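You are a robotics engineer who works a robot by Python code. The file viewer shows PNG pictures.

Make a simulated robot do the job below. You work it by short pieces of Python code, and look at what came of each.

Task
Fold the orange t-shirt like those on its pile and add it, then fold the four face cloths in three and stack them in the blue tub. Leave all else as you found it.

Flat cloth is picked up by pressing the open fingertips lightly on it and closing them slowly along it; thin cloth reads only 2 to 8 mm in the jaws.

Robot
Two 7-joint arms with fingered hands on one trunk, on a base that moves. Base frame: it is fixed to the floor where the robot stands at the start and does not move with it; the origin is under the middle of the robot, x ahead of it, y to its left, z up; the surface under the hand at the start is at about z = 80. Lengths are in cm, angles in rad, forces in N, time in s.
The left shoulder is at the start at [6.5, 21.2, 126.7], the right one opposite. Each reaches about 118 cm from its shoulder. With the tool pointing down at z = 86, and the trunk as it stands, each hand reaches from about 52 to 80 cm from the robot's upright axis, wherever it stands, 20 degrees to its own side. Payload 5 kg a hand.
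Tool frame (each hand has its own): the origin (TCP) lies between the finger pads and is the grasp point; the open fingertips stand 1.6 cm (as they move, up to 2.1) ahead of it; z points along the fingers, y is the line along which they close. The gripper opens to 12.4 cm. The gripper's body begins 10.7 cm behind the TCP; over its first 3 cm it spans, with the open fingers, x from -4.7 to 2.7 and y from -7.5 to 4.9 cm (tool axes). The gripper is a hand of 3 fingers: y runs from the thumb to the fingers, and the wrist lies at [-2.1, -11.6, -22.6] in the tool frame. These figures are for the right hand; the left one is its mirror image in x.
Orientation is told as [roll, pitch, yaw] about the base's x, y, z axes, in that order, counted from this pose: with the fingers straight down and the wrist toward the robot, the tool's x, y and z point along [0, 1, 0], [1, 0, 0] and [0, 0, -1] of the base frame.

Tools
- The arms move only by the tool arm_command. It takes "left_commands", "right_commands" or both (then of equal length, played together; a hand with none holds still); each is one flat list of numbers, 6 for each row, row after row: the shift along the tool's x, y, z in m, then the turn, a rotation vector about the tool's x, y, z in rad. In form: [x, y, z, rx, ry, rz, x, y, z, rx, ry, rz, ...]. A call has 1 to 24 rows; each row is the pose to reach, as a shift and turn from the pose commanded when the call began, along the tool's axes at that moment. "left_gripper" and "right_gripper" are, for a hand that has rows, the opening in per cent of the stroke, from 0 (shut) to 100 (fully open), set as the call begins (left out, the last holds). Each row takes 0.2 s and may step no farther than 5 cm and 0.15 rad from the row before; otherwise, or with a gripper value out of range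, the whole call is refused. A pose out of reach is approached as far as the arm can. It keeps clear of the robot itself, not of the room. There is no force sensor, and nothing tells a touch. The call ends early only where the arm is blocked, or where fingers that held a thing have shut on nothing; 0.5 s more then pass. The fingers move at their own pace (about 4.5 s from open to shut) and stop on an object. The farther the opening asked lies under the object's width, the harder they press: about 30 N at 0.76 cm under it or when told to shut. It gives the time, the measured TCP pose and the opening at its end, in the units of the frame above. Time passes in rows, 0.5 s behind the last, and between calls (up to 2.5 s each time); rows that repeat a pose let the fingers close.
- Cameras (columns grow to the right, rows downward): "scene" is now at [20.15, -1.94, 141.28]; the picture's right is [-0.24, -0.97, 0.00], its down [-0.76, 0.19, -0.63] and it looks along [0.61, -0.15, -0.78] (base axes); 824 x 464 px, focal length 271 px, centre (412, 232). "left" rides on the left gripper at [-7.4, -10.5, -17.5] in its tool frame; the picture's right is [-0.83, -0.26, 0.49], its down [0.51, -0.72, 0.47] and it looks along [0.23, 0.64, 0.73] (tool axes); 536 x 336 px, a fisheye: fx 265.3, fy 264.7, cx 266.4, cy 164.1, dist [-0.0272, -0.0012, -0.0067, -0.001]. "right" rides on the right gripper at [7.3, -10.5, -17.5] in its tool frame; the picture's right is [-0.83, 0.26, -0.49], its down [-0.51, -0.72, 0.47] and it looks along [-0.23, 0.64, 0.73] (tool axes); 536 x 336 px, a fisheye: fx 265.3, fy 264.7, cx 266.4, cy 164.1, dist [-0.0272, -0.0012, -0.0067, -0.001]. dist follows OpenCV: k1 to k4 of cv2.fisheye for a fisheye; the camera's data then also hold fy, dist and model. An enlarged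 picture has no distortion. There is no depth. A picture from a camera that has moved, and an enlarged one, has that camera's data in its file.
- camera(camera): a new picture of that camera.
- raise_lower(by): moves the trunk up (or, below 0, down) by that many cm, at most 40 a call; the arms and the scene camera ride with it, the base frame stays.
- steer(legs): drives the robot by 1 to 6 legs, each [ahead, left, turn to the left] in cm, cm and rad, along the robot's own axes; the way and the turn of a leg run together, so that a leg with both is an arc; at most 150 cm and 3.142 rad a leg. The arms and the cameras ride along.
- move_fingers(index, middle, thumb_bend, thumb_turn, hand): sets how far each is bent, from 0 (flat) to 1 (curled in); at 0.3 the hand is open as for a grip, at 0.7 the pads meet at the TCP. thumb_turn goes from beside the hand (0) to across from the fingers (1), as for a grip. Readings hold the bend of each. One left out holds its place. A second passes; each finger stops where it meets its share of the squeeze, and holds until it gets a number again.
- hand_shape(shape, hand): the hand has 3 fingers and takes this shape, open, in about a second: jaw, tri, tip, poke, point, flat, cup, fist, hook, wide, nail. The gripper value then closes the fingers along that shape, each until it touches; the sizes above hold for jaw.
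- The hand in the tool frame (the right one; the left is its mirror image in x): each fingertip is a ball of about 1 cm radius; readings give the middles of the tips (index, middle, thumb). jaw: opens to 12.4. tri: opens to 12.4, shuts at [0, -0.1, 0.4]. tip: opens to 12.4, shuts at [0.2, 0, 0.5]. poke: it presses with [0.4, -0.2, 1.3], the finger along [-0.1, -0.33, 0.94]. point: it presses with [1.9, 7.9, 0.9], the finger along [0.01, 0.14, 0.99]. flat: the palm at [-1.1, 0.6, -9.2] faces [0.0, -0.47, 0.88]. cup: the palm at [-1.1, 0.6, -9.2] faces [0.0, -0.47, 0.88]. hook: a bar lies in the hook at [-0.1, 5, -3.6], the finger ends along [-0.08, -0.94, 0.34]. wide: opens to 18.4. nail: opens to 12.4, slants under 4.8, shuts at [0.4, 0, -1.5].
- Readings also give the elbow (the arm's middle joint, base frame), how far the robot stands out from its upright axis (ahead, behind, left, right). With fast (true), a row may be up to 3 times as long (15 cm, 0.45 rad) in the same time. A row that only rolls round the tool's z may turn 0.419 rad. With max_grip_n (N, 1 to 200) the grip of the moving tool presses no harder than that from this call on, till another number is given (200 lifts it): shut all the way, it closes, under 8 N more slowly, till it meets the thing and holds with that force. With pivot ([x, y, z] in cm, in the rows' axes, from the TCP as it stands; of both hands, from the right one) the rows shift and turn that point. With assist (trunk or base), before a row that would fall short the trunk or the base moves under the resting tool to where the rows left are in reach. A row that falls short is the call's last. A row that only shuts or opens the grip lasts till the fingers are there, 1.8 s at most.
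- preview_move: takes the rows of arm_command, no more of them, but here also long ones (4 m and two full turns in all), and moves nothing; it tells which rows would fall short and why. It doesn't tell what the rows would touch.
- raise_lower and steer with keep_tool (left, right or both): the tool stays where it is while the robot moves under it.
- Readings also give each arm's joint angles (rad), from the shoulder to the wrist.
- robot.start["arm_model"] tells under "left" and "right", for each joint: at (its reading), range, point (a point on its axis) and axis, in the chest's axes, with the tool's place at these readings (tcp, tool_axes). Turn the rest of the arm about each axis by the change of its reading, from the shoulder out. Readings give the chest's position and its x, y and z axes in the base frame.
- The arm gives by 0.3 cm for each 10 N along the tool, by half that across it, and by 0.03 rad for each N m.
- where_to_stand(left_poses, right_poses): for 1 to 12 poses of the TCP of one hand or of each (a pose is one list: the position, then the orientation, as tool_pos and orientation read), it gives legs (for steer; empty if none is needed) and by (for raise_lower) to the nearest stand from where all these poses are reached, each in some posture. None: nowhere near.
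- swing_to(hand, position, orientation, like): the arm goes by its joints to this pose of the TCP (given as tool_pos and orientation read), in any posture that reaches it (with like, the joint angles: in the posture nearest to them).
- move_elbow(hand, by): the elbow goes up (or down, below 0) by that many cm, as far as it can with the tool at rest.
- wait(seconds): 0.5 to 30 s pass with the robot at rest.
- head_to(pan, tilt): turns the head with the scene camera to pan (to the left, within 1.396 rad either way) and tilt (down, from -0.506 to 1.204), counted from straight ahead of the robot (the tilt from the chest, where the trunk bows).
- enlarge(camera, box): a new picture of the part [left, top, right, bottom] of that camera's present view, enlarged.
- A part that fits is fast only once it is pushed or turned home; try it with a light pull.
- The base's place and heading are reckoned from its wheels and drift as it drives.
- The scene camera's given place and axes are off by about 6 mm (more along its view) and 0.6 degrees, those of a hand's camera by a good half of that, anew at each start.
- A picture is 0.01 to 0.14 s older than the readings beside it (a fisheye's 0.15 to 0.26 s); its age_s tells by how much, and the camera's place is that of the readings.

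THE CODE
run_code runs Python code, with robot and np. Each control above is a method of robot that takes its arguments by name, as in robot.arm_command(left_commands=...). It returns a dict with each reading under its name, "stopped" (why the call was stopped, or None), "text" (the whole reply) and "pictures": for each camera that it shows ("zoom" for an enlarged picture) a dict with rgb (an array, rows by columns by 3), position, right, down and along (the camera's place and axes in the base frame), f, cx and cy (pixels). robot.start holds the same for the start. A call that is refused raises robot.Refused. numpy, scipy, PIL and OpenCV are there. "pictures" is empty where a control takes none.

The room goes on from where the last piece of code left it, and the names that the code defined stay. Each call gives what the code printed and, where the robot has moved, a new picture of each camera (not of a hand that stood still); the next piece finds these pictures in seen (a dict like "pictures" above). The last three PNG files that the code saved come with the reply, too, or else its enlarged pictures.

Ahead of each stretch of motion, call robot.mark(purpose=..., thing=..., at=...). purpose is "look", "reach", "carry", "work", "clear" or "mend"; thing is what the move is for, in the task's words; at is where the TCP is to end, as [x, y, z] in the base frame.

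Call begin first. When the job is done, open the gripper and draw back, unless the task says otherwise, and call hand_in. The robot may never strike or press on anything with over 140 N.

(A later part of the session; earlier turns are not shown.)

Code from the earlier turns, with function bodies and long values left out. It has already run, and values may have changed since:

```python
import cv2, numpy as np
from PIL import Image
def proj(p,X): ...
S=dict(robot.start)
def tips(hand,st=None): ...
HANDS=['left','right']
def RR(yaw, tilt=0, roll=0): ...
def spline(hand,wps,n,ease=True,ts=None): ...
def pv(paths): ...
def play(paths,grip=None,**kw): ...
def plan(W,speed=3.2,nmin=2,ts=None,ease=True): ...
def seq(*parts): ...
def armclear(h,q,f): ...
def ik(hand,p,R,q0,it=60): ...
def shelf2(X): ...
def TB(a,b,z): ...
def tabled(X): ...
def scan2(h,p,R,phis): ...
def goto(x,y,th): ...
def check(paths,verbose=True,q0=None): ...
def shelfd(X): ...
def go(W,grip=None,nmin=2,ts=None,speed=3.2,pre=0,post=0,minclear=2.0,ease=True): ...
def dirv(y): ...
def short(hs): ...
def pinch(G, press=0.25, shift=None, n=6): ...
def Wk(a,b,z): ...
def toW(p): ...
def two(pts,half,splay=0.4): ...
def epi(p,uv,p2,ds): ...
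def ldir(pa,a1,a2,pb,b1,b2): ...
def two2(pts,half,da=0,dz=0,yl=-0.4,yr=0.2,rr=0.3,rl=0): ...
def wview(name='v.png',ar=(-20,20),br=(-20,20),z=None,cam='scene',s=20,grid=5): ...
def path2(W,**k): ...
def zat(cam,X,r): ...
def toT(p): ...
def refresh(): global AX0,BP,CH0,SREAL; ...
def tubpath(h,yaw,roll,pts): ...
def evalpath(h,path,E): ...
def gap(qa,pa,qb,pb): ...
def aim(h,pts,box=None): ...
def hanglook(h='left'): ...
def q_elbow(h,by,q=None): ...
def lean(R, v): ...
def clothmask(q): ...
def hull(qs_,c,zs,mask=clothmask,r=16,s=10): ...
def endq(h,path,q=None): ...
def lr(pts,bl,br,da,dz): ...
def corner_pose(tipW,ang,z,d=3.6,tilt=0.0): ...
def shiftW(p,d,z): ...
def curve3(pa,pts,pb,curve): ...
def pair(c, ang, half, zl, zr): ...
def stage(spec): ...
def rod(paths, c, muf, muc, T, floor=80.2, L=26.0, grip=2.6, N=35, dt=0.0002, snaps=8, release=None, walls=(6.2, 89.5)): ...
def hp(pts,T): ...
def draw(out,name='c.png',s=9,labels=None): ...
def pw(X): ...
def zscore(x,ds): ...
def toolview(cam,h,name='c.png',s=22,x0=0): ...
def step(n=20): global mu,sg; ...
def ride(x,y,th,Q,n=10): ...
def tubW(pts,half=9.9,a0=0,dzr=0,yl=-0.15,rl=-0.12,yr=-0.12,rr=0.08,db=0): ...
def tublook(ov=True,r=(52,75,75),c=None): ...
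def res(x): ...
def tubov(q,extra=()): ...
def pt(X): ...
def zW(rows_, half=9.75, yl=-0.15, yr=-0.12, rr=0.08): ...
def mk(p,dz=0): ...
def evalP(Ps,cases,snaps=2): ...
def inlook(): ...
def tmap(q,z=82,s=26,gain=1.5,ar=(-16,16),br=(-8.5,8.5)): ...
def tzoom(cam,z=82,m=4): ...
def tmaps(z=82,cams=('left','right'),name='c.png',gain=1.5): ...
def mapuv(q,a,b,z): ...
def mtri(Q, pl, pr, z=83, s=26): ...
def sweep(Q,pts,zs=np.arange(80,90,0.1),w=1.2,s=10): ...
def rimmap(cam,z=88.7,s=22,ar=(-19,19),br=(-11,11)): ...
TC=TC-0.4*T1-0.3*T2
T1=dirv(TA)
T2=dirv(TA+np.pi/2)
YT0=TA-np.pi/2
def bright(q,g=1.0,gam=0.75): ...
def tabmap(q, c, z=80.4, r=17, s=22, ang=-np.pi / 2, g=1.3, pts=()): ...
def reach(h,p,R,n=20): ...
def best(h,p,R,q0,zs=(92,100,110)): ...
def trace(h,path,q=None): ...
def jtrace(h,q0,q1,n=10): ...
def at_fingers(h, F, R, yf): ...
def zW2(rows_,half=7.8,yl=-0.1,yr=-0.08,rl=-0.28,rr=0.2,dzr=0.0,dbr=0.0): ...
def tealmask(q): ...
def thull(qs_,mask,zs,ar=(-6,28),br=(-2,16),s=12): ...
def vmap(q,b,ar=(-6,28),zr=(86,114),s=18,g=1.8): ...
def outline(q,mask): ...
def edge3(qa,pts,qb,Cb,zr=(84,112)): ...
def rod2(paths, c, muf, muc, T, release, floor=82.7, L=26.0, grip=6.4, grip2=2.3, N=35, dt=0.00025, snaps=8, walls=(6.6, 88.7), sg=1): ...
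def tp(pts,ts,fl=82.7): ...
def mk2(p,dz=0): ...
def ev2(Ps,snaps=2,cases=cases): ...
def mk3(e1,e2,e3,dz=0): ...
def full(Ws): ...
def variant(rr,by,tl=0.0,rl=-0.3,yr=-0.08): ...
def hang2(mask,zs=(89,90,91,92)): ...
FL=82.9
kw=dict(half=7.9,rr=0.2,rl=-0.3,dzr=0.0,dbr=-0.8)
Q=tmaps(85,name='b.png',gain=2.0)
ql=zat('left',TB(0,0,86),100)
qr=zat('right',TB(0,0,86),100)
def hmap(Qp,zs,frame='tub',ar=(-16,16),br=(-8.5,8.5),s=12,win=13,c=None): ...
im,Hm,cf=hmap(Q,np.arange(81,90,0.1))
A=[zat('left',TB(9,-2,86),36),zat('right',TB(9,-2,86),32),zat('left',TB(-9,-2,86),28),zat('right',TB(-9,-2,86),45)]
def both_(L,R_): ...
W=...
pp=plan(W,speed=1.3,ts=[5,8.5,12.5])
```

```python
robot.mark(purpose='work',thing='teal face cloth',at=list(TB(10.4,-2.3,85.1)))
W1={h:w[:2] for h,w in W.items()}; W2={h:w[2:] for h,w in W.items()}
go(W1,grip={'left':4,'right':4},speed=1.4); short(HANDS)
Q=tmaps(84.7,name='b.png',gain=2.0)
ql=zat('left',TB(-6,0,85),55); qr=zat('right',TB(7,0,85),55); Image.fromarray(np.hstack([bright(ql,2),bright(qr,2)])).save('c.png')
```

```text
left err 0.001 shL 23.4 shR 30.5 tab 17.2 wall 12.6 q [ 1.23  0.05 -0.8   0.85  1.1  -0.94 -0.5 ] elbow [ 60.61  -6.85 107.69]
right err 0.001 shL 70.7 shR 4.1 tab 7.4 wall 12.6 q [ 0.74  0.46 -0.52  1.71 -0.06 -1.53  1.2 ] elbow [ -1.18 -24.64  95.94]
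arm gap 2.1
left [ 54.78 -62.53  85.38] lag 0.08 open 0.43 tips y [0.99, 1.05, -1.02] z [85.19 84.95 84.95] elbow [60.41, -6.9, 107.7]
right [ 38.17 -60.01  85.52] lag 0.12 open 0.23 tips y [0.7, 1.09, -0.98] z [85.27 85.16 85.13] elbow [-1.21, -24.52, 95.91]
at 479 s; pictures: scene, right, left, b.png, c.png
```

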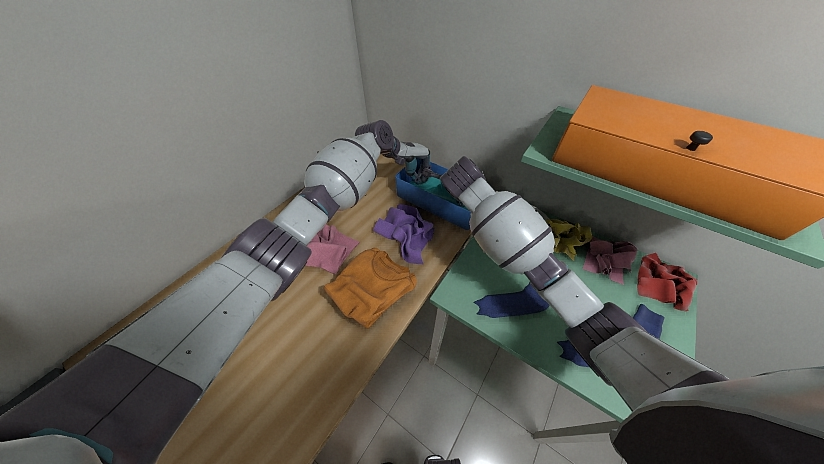

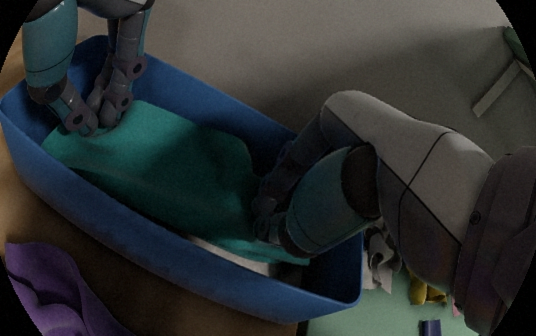

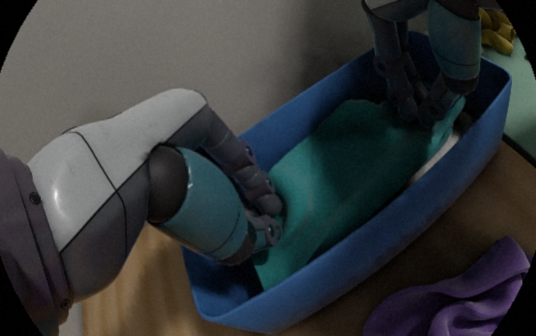

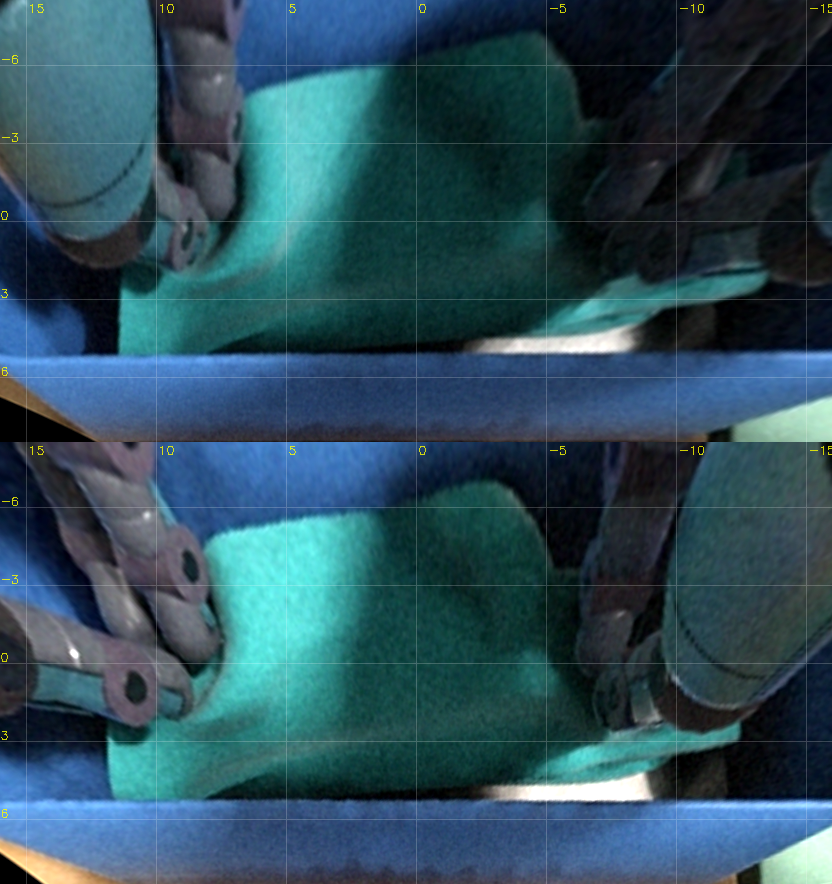

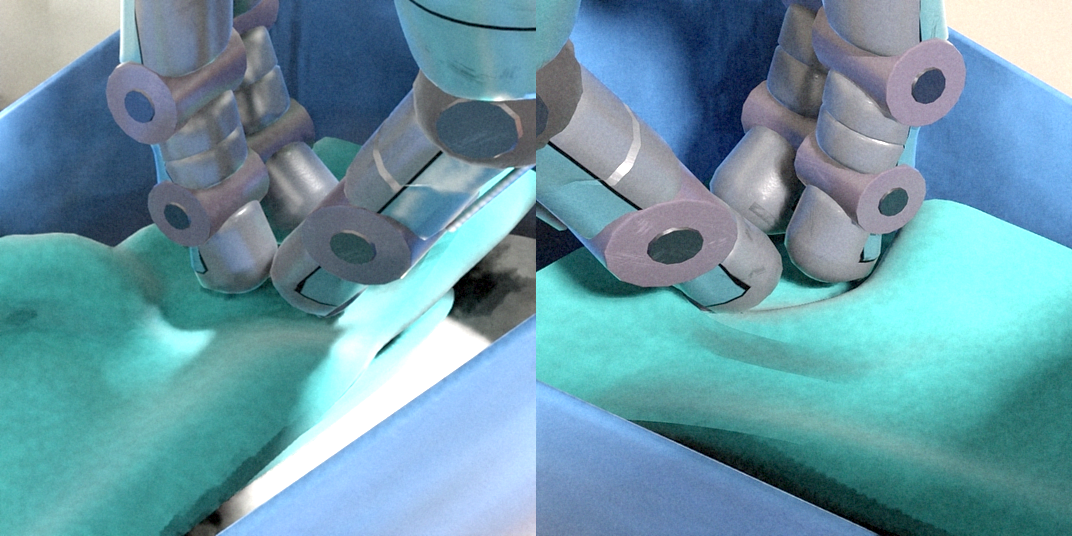

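```python
W=both_([(9.3,-0.3,84.9,-0.19,0.15,-0.1),(10.5,-2.4,84.9,-0.15,0.28,-0.04),(10.4,-2.2,88,-0.15,0.3,-0.06),(11,-0.5,94,-0.12,0.35,-0.12)],
        [(-8.3,-0.4,84.95,-0.01,0.15,0.06),(-10.4,-2.5,84.95,-0.05,0.28,0.0),(-10.1,-2.2,88,-0.06,0.34,0.03),(-8,0,94,-0.08,0.4,0.1)])
go(W,speed=1.3,ts=[1.5,6,8.5,12]); short(HANDS)
Q=tmaps(85,name='b.png',gain=2.0)
ql=zat('left',TB(0,0,86),100); qr=zat('right',TB(0,0,86),100); Image.fromarray(np.hstack([bright(ql,1.8),bright(qr,1.8)])).save('c.png')
```

```text
left err 0.001 shL 22.5 shR 31.1 tab 15.1 wall 11.4 q [ 1.17  0.13 -0.71  1.08  1.09 -0.85 -0.42] elbow [ 63.32  -3.29 105.79]
right err 0.001 shL 68.7 shR 5.2 tab 7.4 wall 11.3 q [ 0.76  0.47 -0.59  1.84 -0.34 -1.62  1.28] elbow [ -1.2  -25.25  96.53]
arm gap 2.1
left [ 56.61 -63.68  94.01] lag 0.01 open 0.38 tips y [1.24, 1.22, -1.29] z [94.05 93.84 93.15] elbow [63.49, -3.2, 105.79]
right [ 37.84 -60.18  94.06] lag 0.06 open 0.49 tips y [1.09, 1.17, -1.33] z [94.06 94.   93.25] elbow [-1.2, -25.3, 96.6]
at 482 s; pictures: scene, right, left, b.png, c.png
```

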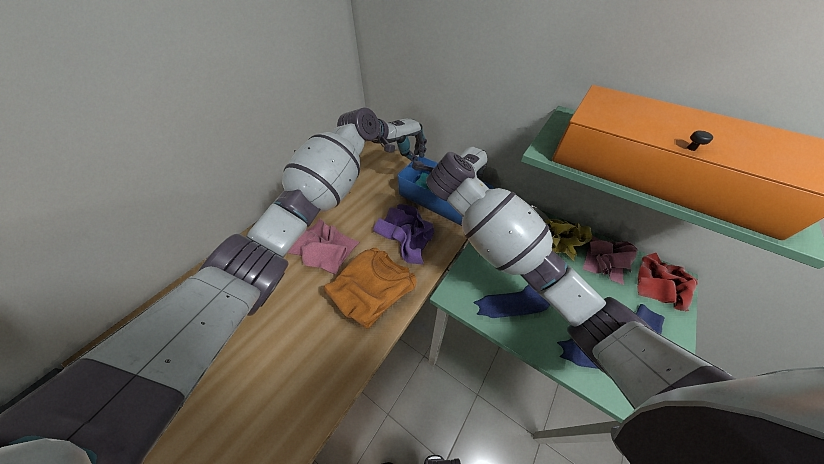

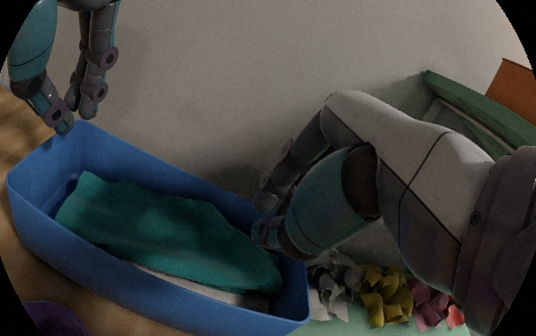

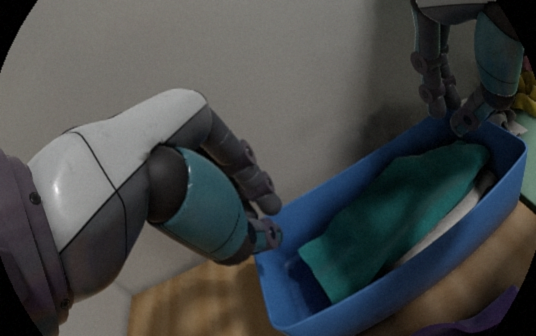

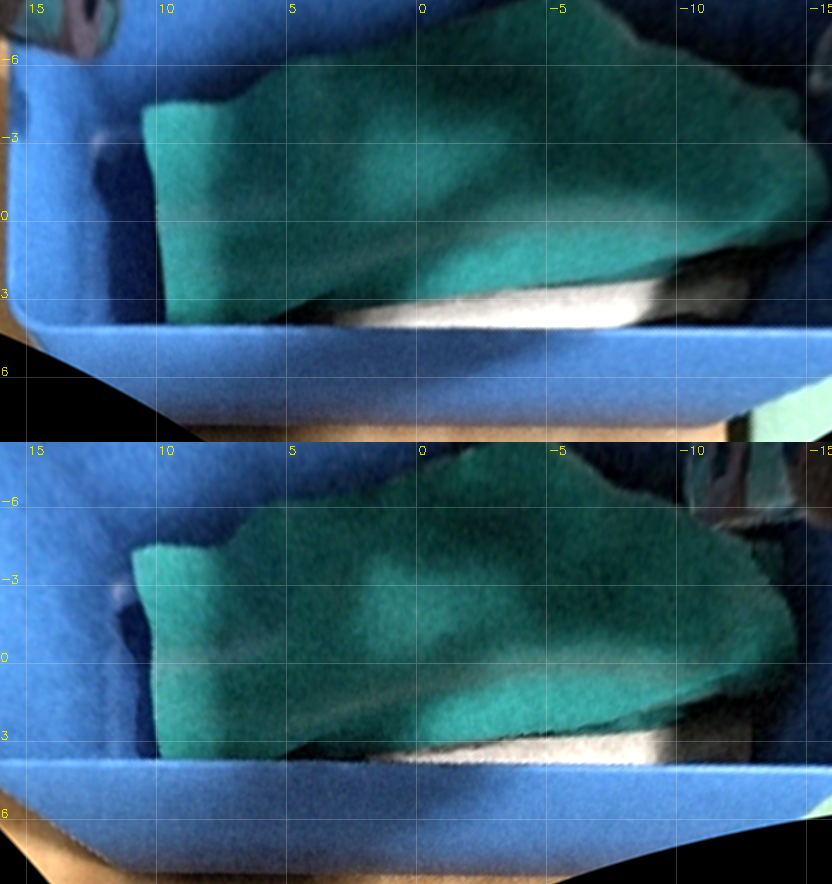

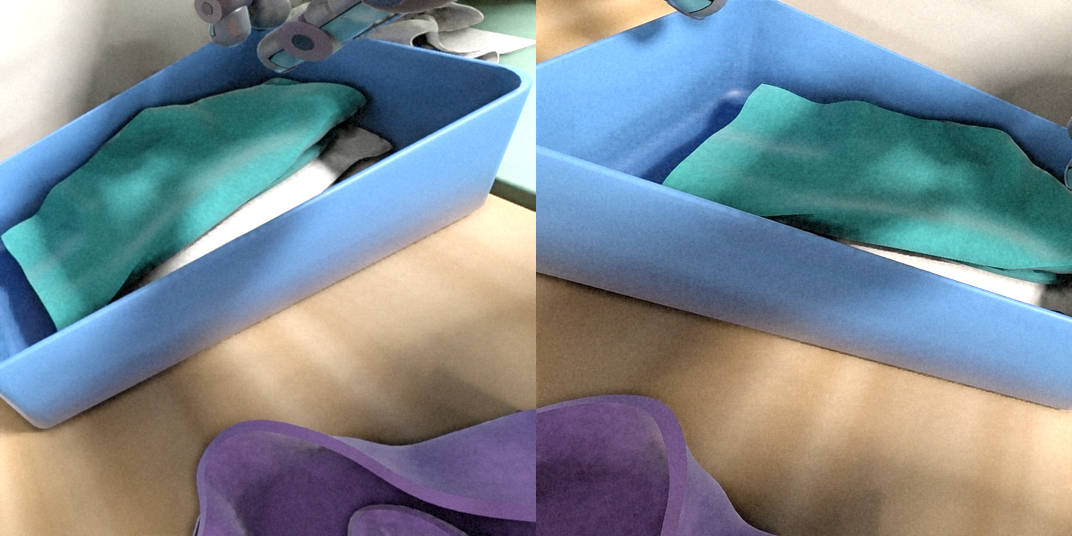

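```python
Image.fromarray(np.vstack([tmap(q,88.7,s=22,ar=(-19,19),br=(-11,11),gain=1.8) for q in (ql,qr)])).save('a.png')
A=[zat('left',TB(-10,-2,86),34),zat('right',TB(-9,-2,86),50)]
Image.fromarray(np.hstack([cv2.resize(bright(q,2.4),(536,536)) for q in A])).save('c.png')
qs=zat('scene',TB(0,0,84),50); Image.fromarray(bright(qs,1.3)).save('b.png')
```

```text
at 482 s; pictures: a.png, c.png, b.png
```

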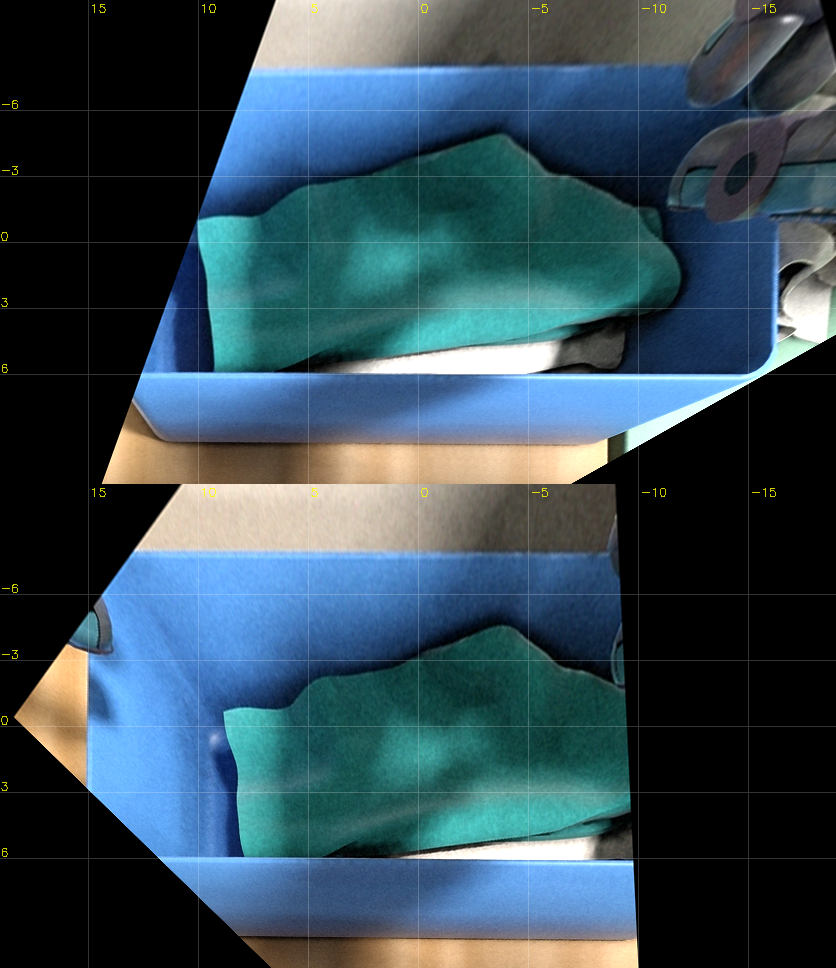

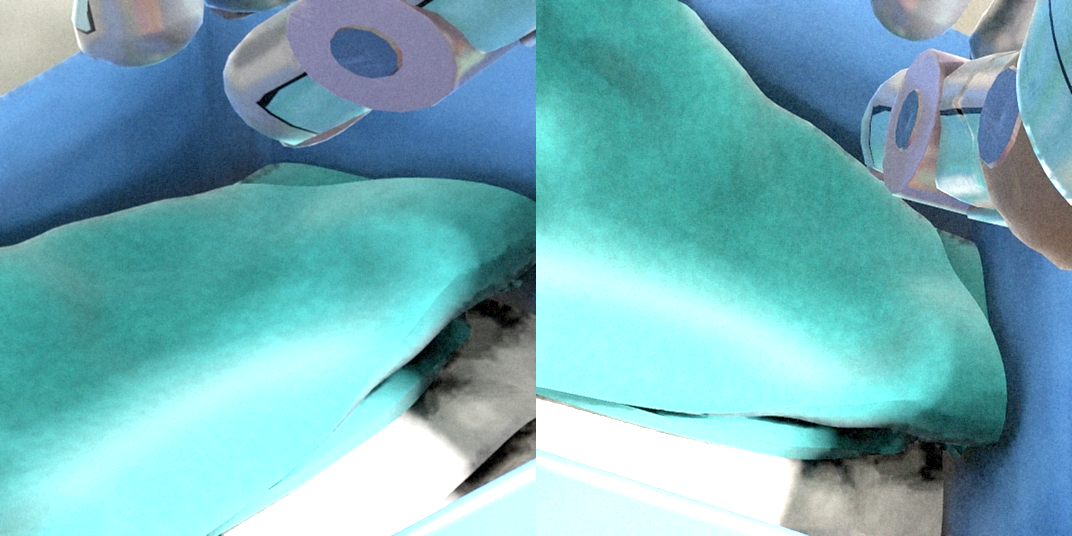

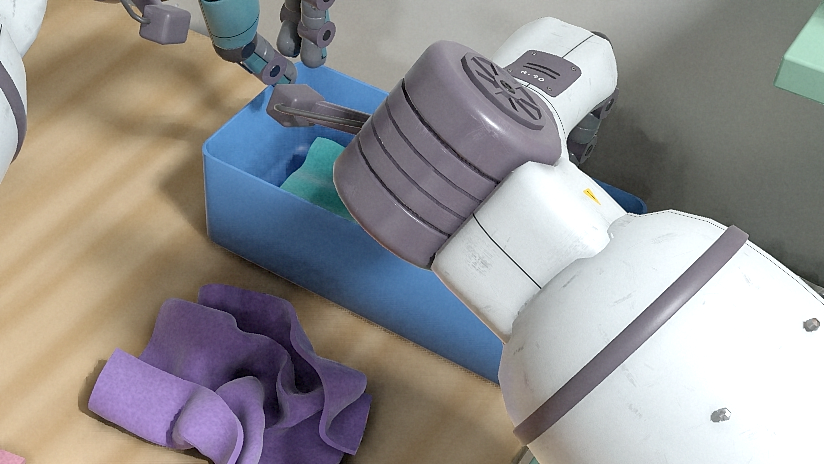

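```python
TC=TC-0.95*T2-0.4*T1
ql=zat('left',TB(-4,-1,87),62); qr=zat('right',TB(-3,-1,87),75)
Image.fromarray(np.hstack([bright(ql,2.2),bright(qr,2.2)])).save('c.png')
Image.fromarray(np.vstack([np.hstack([tmap(q,z,s=24,ar=(-15,9),br=(-8,6),gain=2.2) for q in (ql,qr)]) for z in (87,88.5)])).save('b.png')
print(pt(ql['position']),pt(qr['position']))
```

```text
[  8.1  16.3 107.1] [ -0.6  17.5 106.3]
at 482 s; pictures: c.png, b.png
```

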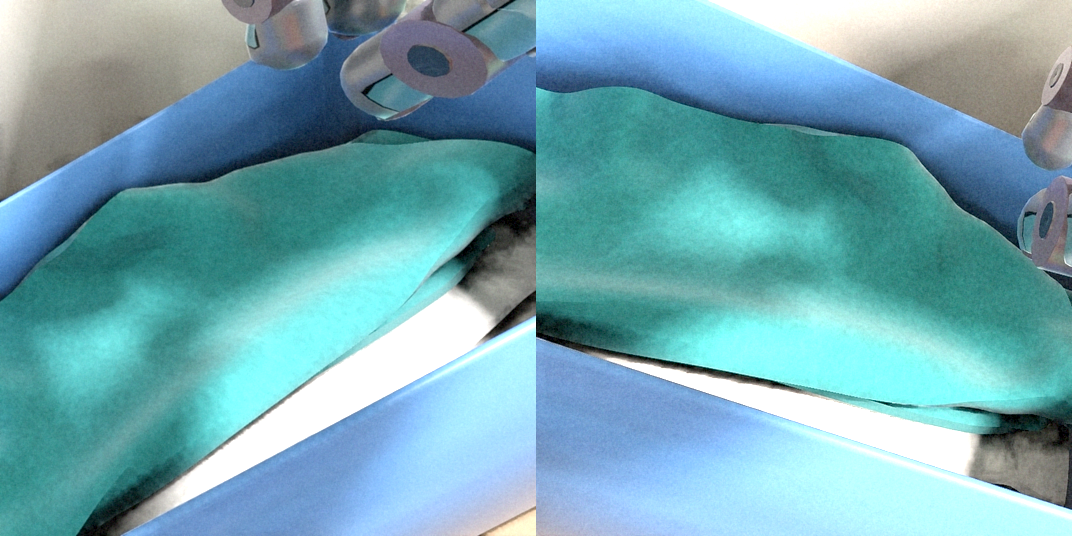

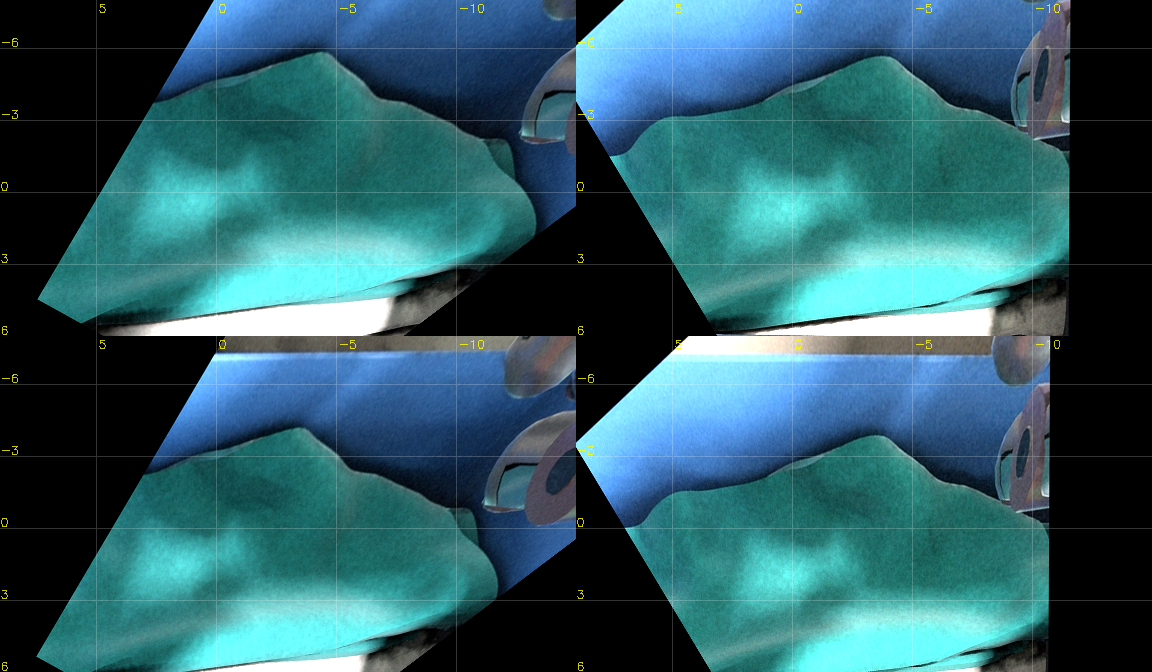

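```python
robot.mark(purpose='mend',thing='teal face cloth',at=list(TB(-3.6,-2.2,87.3)))
W=both_([(17,2.5,96,-0.15,0.4,-0.12)],[(-3.6,-2.0,91.3,-0.1,0.08,0.0)])
go(W,grip={'right':30},nmin=6); short(HANDS)
ql=zat('left',TB(-4,-1,87),50); qr=zat('right',TB(-3,-2,87),75)
Image.fromarray(np.hstack([bright(ql,2.2),bright(qr,2.2)])).save('c.png')
Image.fromarray(np.vstack([np.hstack([tmap(q,z,s=24,ar=(-15,9),br=(-8,6),gain=2.2) for q in (ql,qr)]) for z in (87,88.3)])).save('b.png')
print(pt(ql['position']),pt(qr['position']),[pt(t) for t in tips('right')])
```

```text
left err 0.001 shL 20.3 shR 31.6 tab 19.0 wall 14.2 q [ 1.19  0.18 -0.66  1.05  1.24 -0.87 -0.59] elbow [ 65.84  -2.14 106.8 ]
right err 0.000 shL 69.1 shR 1.0 tab 8.2 wall 9.1 q [ 0.92  0.36 -0.51  1.55 -0.09 -1.71  1.14] elbow [  6.77 -28.39  99.06]
arm gap 2.9
every row is in reach 0.9928601943038258
Traceback (most recent call last):
  File "code266", line 3, in <module>
    go(W,grip={'right':30},nmin=6); short(HANDS)
    ~~^^^^^^^^^^^^^^^^^^^^^^^^^^^^
  File "code83", line 27, in go
    if 'every row' not in t or w<minclear: print(t,w); raise RuntimeError('not run')
                                                       ^^^^^^^^^^^^^^^^^^^^^^^^^^^^^
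RuntimeError: not run
at 482 s; pictures: scene
```

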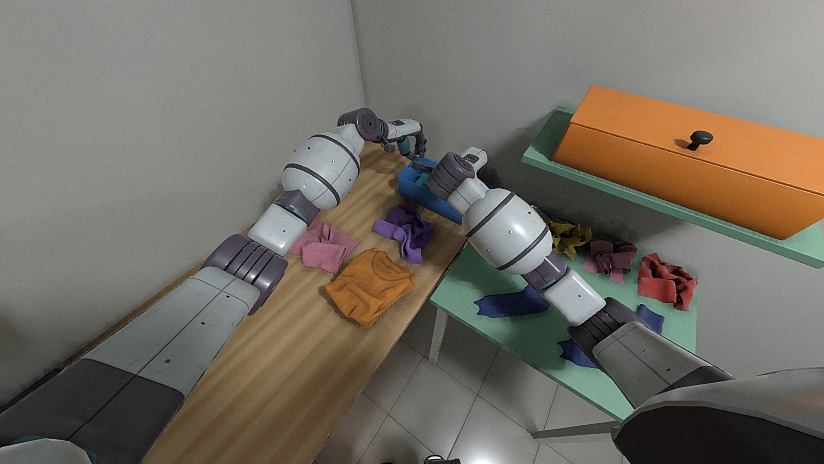

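```python
for y,t,r_ in [(-0.1,0.15,0),(-0.3,0.12,0),(-0.3,0.12,-0.12),(-0.4,0.15,-0.1),(-0.25,0.2,-0.1)]:
    o=[]
    for by in (0,-2.5):
        q=q_elbow('right',by) if by else np.array(S['right_joint angles']); cs=[];q6=[];tb=[]
        for p,R in spline('right',[(TB(-3.6,-2.2,90.8),RR(YT0+y,t,r_)),(TB(-3.6,-2.2,87.3),RR(YT0+y,t,r_)),(TB(-3.6,0,91.5),RR(YT0+y,t+.1,r_))],10):
            q,e=ik('right',p,R,q); cs.append(armclear('right',q,shelf2)); q6.append(q[5]); tb.append(armclear('right',q,tabled))
        o.append('shR %.1f q6 %.2f tab %.1f'%(min(cs),min(q6),min(tb)))
    print(y,t,r_,o)
```

```text
-0.1 0.15 0 ['shR 2.2 q6 -1.70 tab 8.3', 'shR 3.5 q6 -1.67 tab 5.9']
-0.3 0.12 0 ['shR 3.5 q6 -1.83 tab 8.2', 'shR 4.7 q6 -1.79 tab 5.8']
-0.3 0.12 -0.12 ['shR 3.8 q6 -1.90 tab 8.3', 'shR 5.1 q6 -1.87 tab 5.9']
-0.4 0.15 -0.1 ['shR 4.4 q6 -1.94 tab 8.2', 'shR 5.7 q6 -1.90 tab 5.8']
-0.25 0.2 -0.1 ['shR 4.3 q6 -1.85 tab 8.3', 'shR 5.6 q6 -1.81 tab 5.9']
at 482 s; pictures: none, as the robot has not moved
```

```python
W=both_([(18.5,2.5,96,-0.15,0.4,-0.12)],[(-3.2,-1.8,91,-0.3,0.16,0.0)])
go(W,grip={'right':30},nmin=6); short(HANDS)
ql=zat('left',TB(-4,-1,87),50); qr=zat('right',TB(-3,-2,87),75)
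Image.fromarray(np.hstack([bright(ql,2.2),bright(qr,2.2)])).save('c.png')
Image.fromarray(np.vstack([np.hstack([tmap(q,z,s=24,ar=(-15,9),br=(-8,6),gain=2.2) for q in (ql,qr)]) for z in (87,88.3)])).save('b.png')
print(pt(ql['position']),pt(qr['position']),[pt(t) for t in tips('right')])
```

```text
left err 0.001 shL 20.4 shR 31.8 tab 19.0 wall 13.9 q [ 1.21  0.18 -0.65  1.    1.26 -0.87 -0.63] elbow [ 66.02  -2.54 107.43]
right err 0.000 shL 68.8 shR 4.4 tab 8.1 wall 10.0 q [ 0.94  0.29 -0.53  1.49 -0.27 -1.8   1.28] elbow [ 10.08 -27.49  98.68]
arm gap 2.8
left [ 63.91 -62.73  96.04] lag 0.04 open 0.38 tips y [1.24, 1.22, -1.29] z [96.14 95.94 95.13] elbow [65.91, -2.49, 107.4]
right [ 41.81 -63.51  90.96] lag -0.04 open 3.71 tips y [2.75, 2.93, -2.9] z [90.89 90.99 90.23] elbow [10.0, -27.5, 98.73]
[ 15.7  19.1 108.4] [  7.9   8.9 106.3] [array([-3.3, -4.7, 90.9]), array([-5.5, -4.1, 91. ]), array([-2.4,  0.9, 90.2])]
at 484 s; pictures: scene, right, left, c.png, b.png
```

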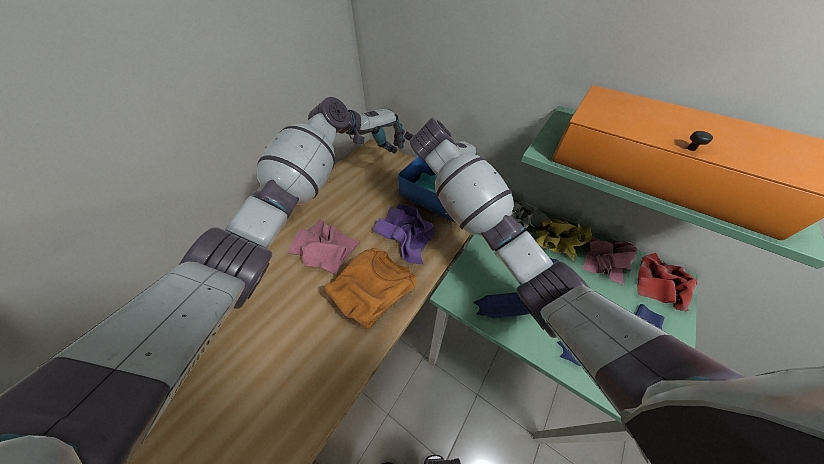

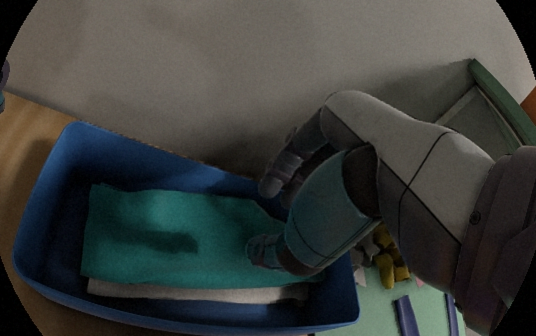

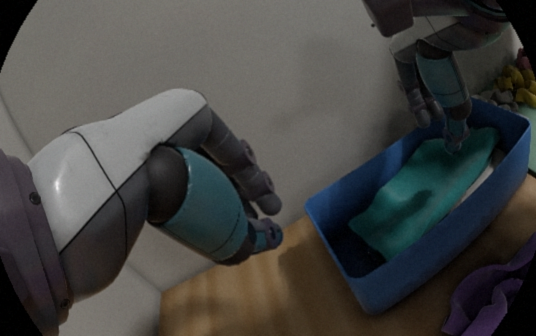

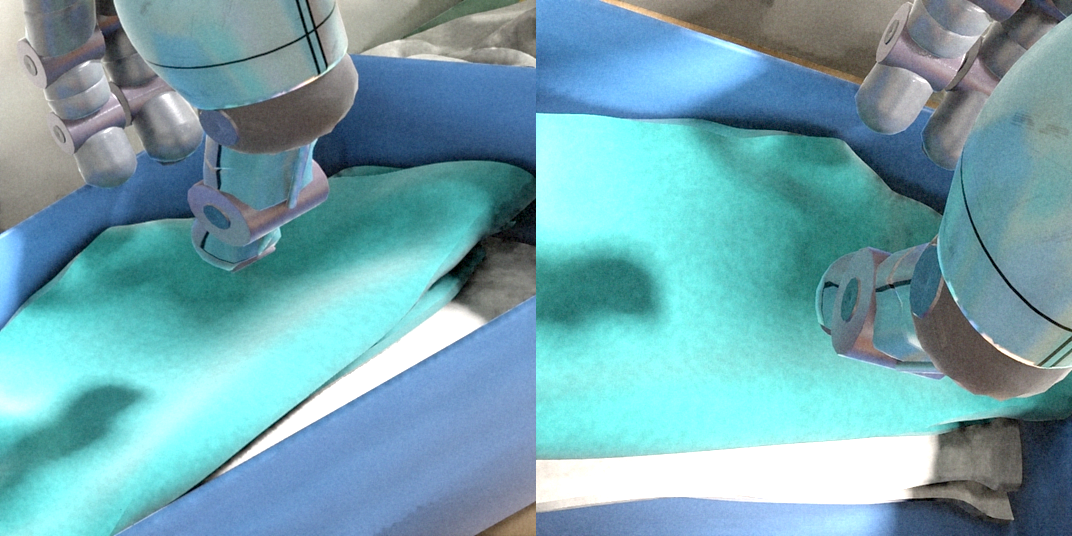

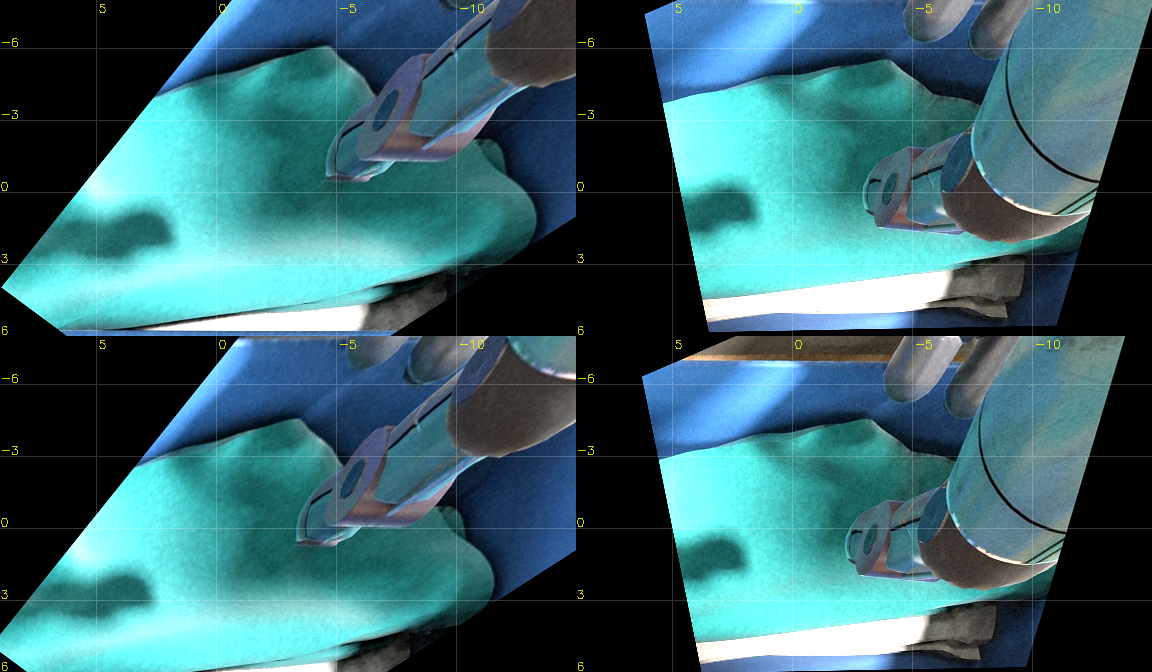

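```python
Wp={'right':[(TB(-6.0,-1.6,89.6),RR(YT0-0.4,0.16,0.03)),(TB(-6.4,-1.4,86.6),RR(YT0-0.42,0.12,0.03))]}
P=full([(Wp,dict(speed=1.5)),({'right':[(TB(-6.8,-1.4,90.5),RR(YT0-0.4,0.35,0.05)),(TB(-8.5,-3.8,91),RR(YT0-0.35,0.5,0.1)),(TB(-8,0.3,86.8),RR(YT0-0.35,0.45,0.1))]},dict(speed=1.5))])
w=check(seq(*P)); print(pv(seq(*P)))
if w>3:
    play(P[0]); short(['right'])
    ql=zat('left',TB(-7,-1,87),36); qr=zat('right',TB(-6,-2,87),70)
    Image.fromarray(np.hstack([bright(ql,2.2),bright(qr,2.2)])).save('c.png')
```

```text
right err 0.001 shL 66.9 shR 4.1 tab 6.6 wall 10.1 q [ 0.77  0.38 -0.66  1.62 -0.53 -1.72  1.5 ] elbow [  3.14 -23.76  95.13]
every row is in reach
right [ 38.7  -62.63  86.63] lag 0.03 open 3.71 tips y [2.75, 2.93, -2.9] z [86.5  86.52 85.98] elbow [8.21, -25.5, 96.7]
at 485 s; pictures: scene, right, c.png
```

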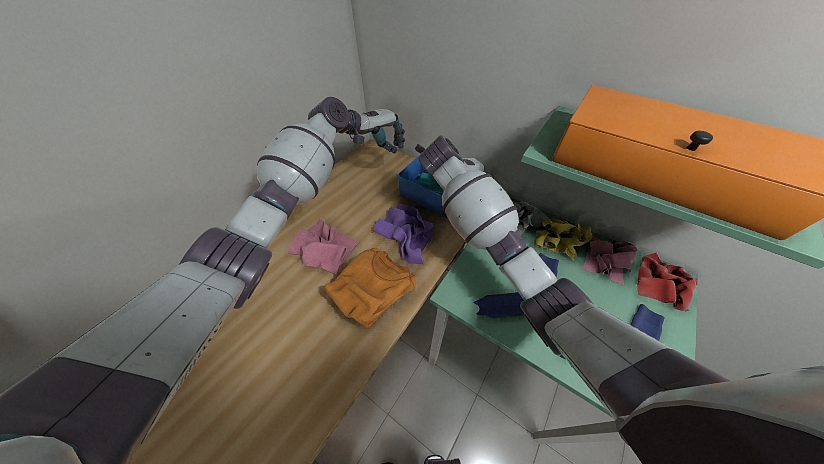

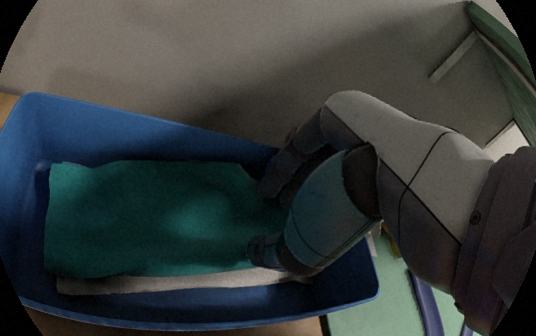

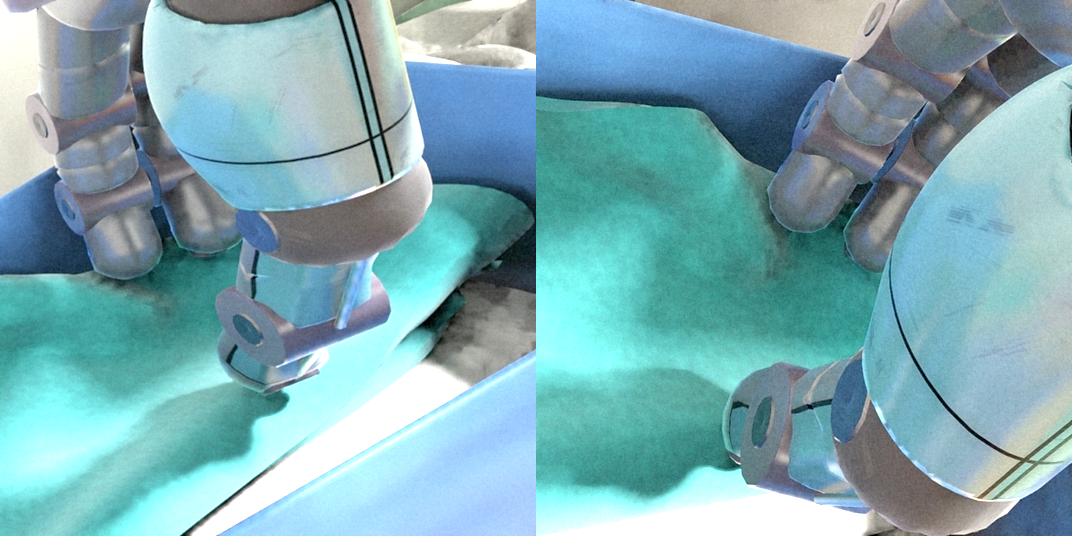

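```python
ql=zat('left',TB(-5,-1,86),45); qr=zat('right',TB(-3,-1,86),95)
Image.fromarray(np.vstack([np.hstack([tmap(q,z,s=24,ar=(-15,9),br=(-8,6),gain=2.2) for q in (ql,qr)]) for z in (85,86,87)])).save('b.png')
print([pt(t) for t in tips('right')],pt(qr['position']))
for p in sweep([ql,qr],[(a,b) for a in(4,1,-1.5,-4) for b in(-3,-1,1)],zs=np.arange(83,89.5,0.1),w=1.0,s=12): print(p,end=' ')
```

```text
[array([-6.8, -4.3, 86.5]), array([-9. , -3.5, 86.5]), array([-5.3,  1.2, 86. ])] [  5.1   7.7 102.7]
(4, -3, 84.0, 0.04) (4, -1, 83.0, 0.26) (4, 1, 86.6, 0.2) (1, -3, 83.2, 0.68) (1, -1, 86.2, 0.98) (1, 1, 85.1, 0.96) (-1.5, -3, 84.4, 0.97) (-1.5, -1, 85.0, 0.93) (-1.5, 1, 84.9, 0.97) (-4, -3, 83.2, 0.83) (-4, -1, 85.0, 0.9) (-4, 1, 85.2, 0.81)
at 485 s; pictures: b.png
```

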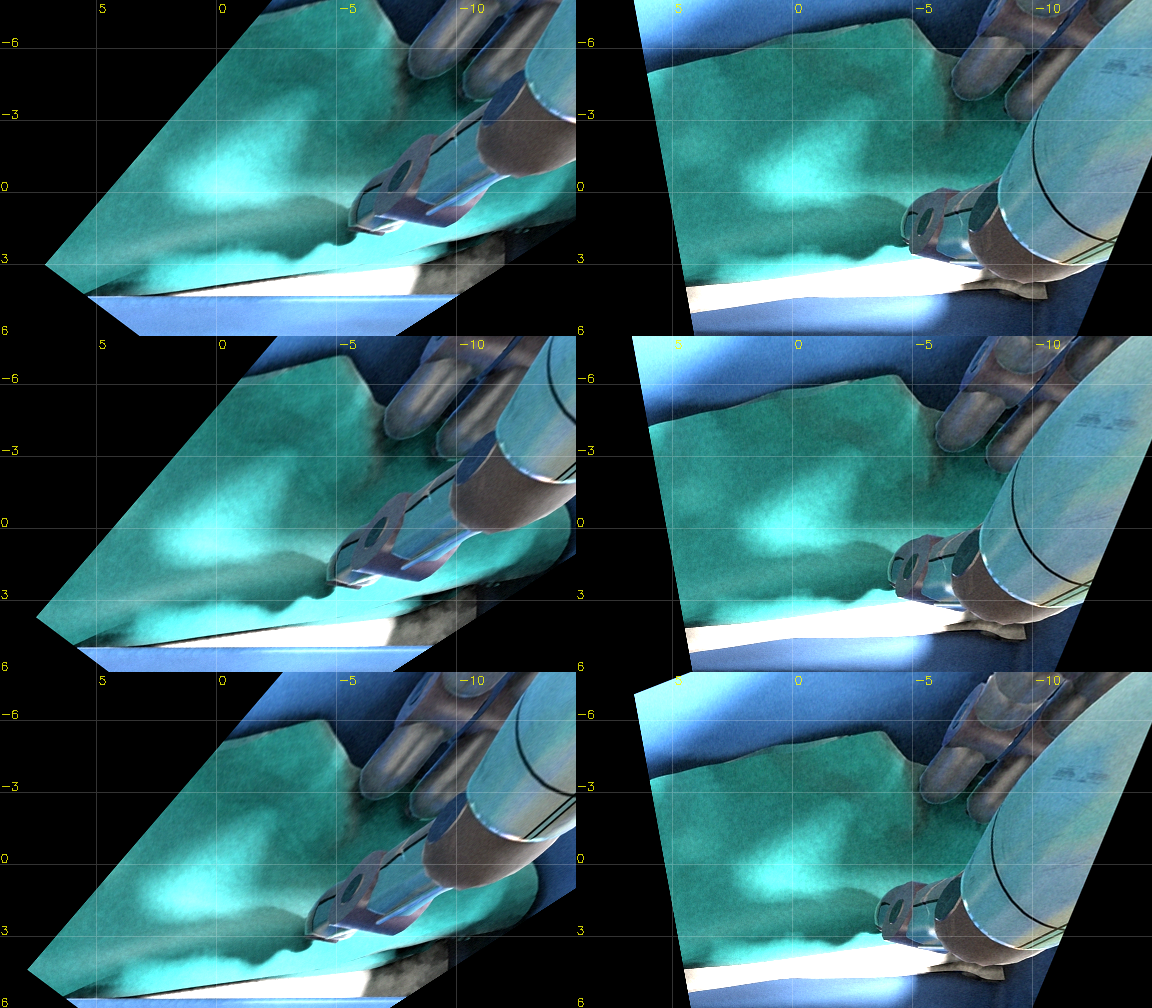

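```python
W={'right':[(TB(-7,-2.0,88.6),RR(YT0-0.35,0.22,0.03)),(TB(-8.3,-2.7,88.3),RR(YT0-0.25,0.33,0.03))]}
go(W,grip={'right':4},nmin=5)
W={'right':[(TB(-8.4,-2.7,85.6),RR(YT0-0.25,0.3,0.03)),(TB(-8.7,0.0,85.3),RR(YT0-0.25,0.2,0.03)),(TB(-8.6,0.2,88),RR(YT0-0.25,0.22,0.03)),(TB(-6,2,94),RR(YT0-0.2,0.35,0.06))]}
go(W,speed=1.3,ts=[2.5,7,9,12.5]); short(['right'])
ql=zat('left',TB(-3,0,86),75); qr=zat('right',TB(-2,0,86),110)
Image.fromarray(np.vstack([tmap(q,85,gain=2.0) for q in (ql,qr)])).save('b.png'); Image.fromarray(np.hstack([bright(ql,2.0),bright(qr,2.0)])).save('c.png')
```

```text
right err 0.001 shL 71.6 shR 4.7 tab 8.2 wall 10.2 q [ 0.82  0.4  -0.58  1.61 -0.36 -1.68  1.35] elbow [  2.89 -25.76  96.66]
right err 0.001 shL 66.4 shR 5.9 tab 6.9 wall 10.4 q [ 0.83  0.39 -0.61  1.76 -0.38 -1.77  1.29] elbow [  3.79 -25.77  96.66]
right [ 39.6  -59.31  94.04] lag 0.04 open 0.49 tips y [1.2, 1.2, -1.38] z [94.01 93.91 93.14] elbow [3.79, -25.81, 96.69]
at 490 s; pictures: scene, right, b.png, c.png
```

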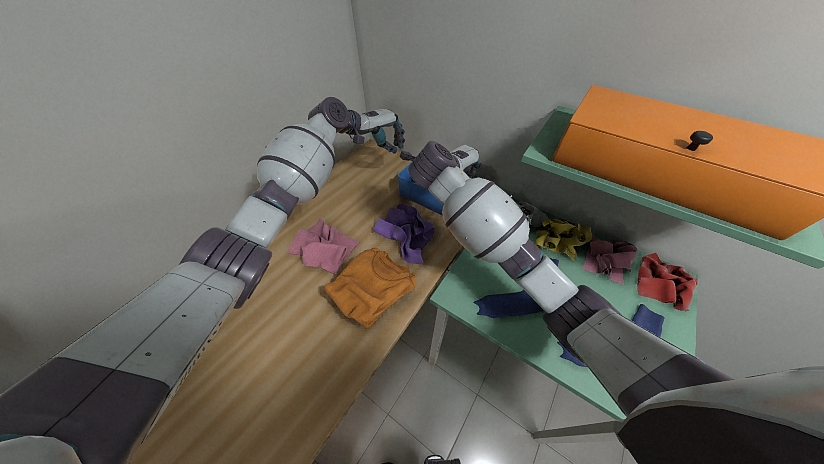

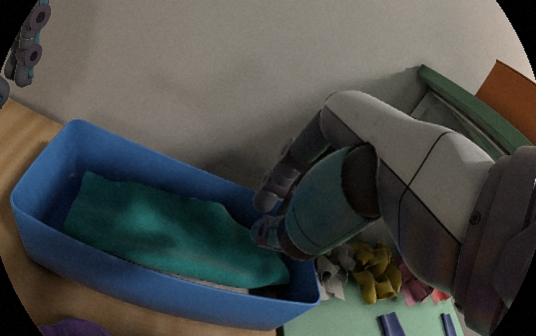

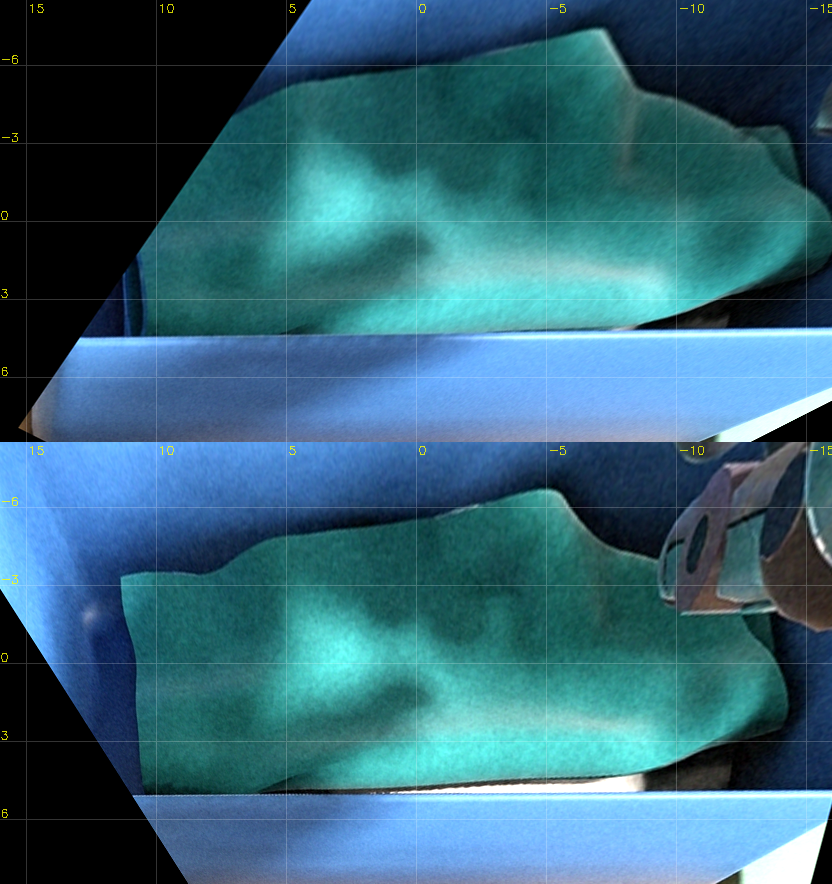

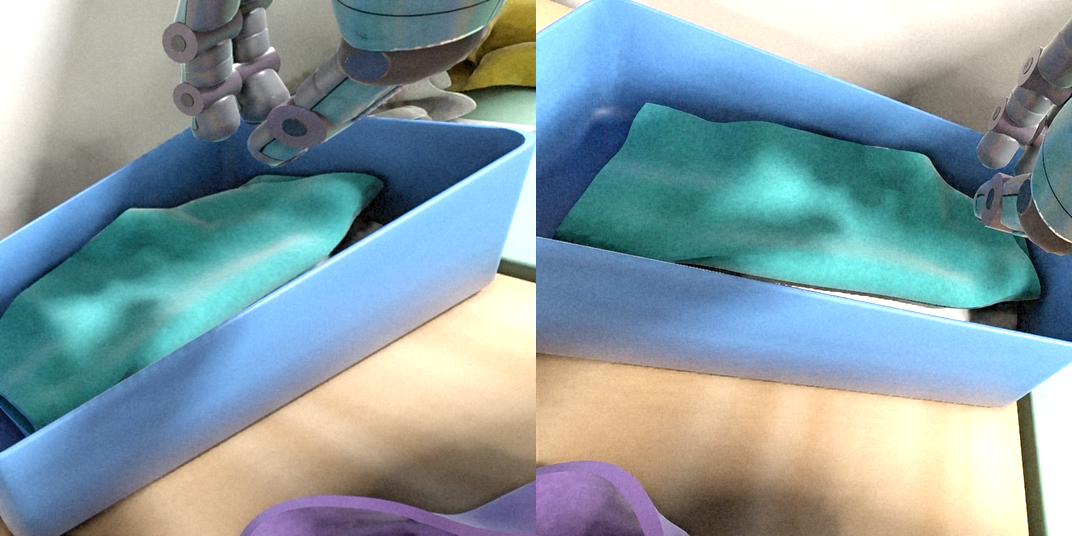

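```python
qpu=zat('scene',np.array([51,-42,82]),42); Image.fromarray(cv2.resize(bright(qpu,1.5),None,fx=1.5,fy=1.5,interpolation=cv2.INTER_CUBIC)).save('a.png')
Image.fromarray(tabmap(qpu,(51,-42),s=26,g=1.6)).save('b.png')
qpi=zat('scene',np.array([71,-27,82]),42); Image.fromarray(tabmap(qpi,(71,-27),s=26,g=1.2)).save('c.png')
```

```text
at 490 s; pictures: a.png, b.png, c.png
```

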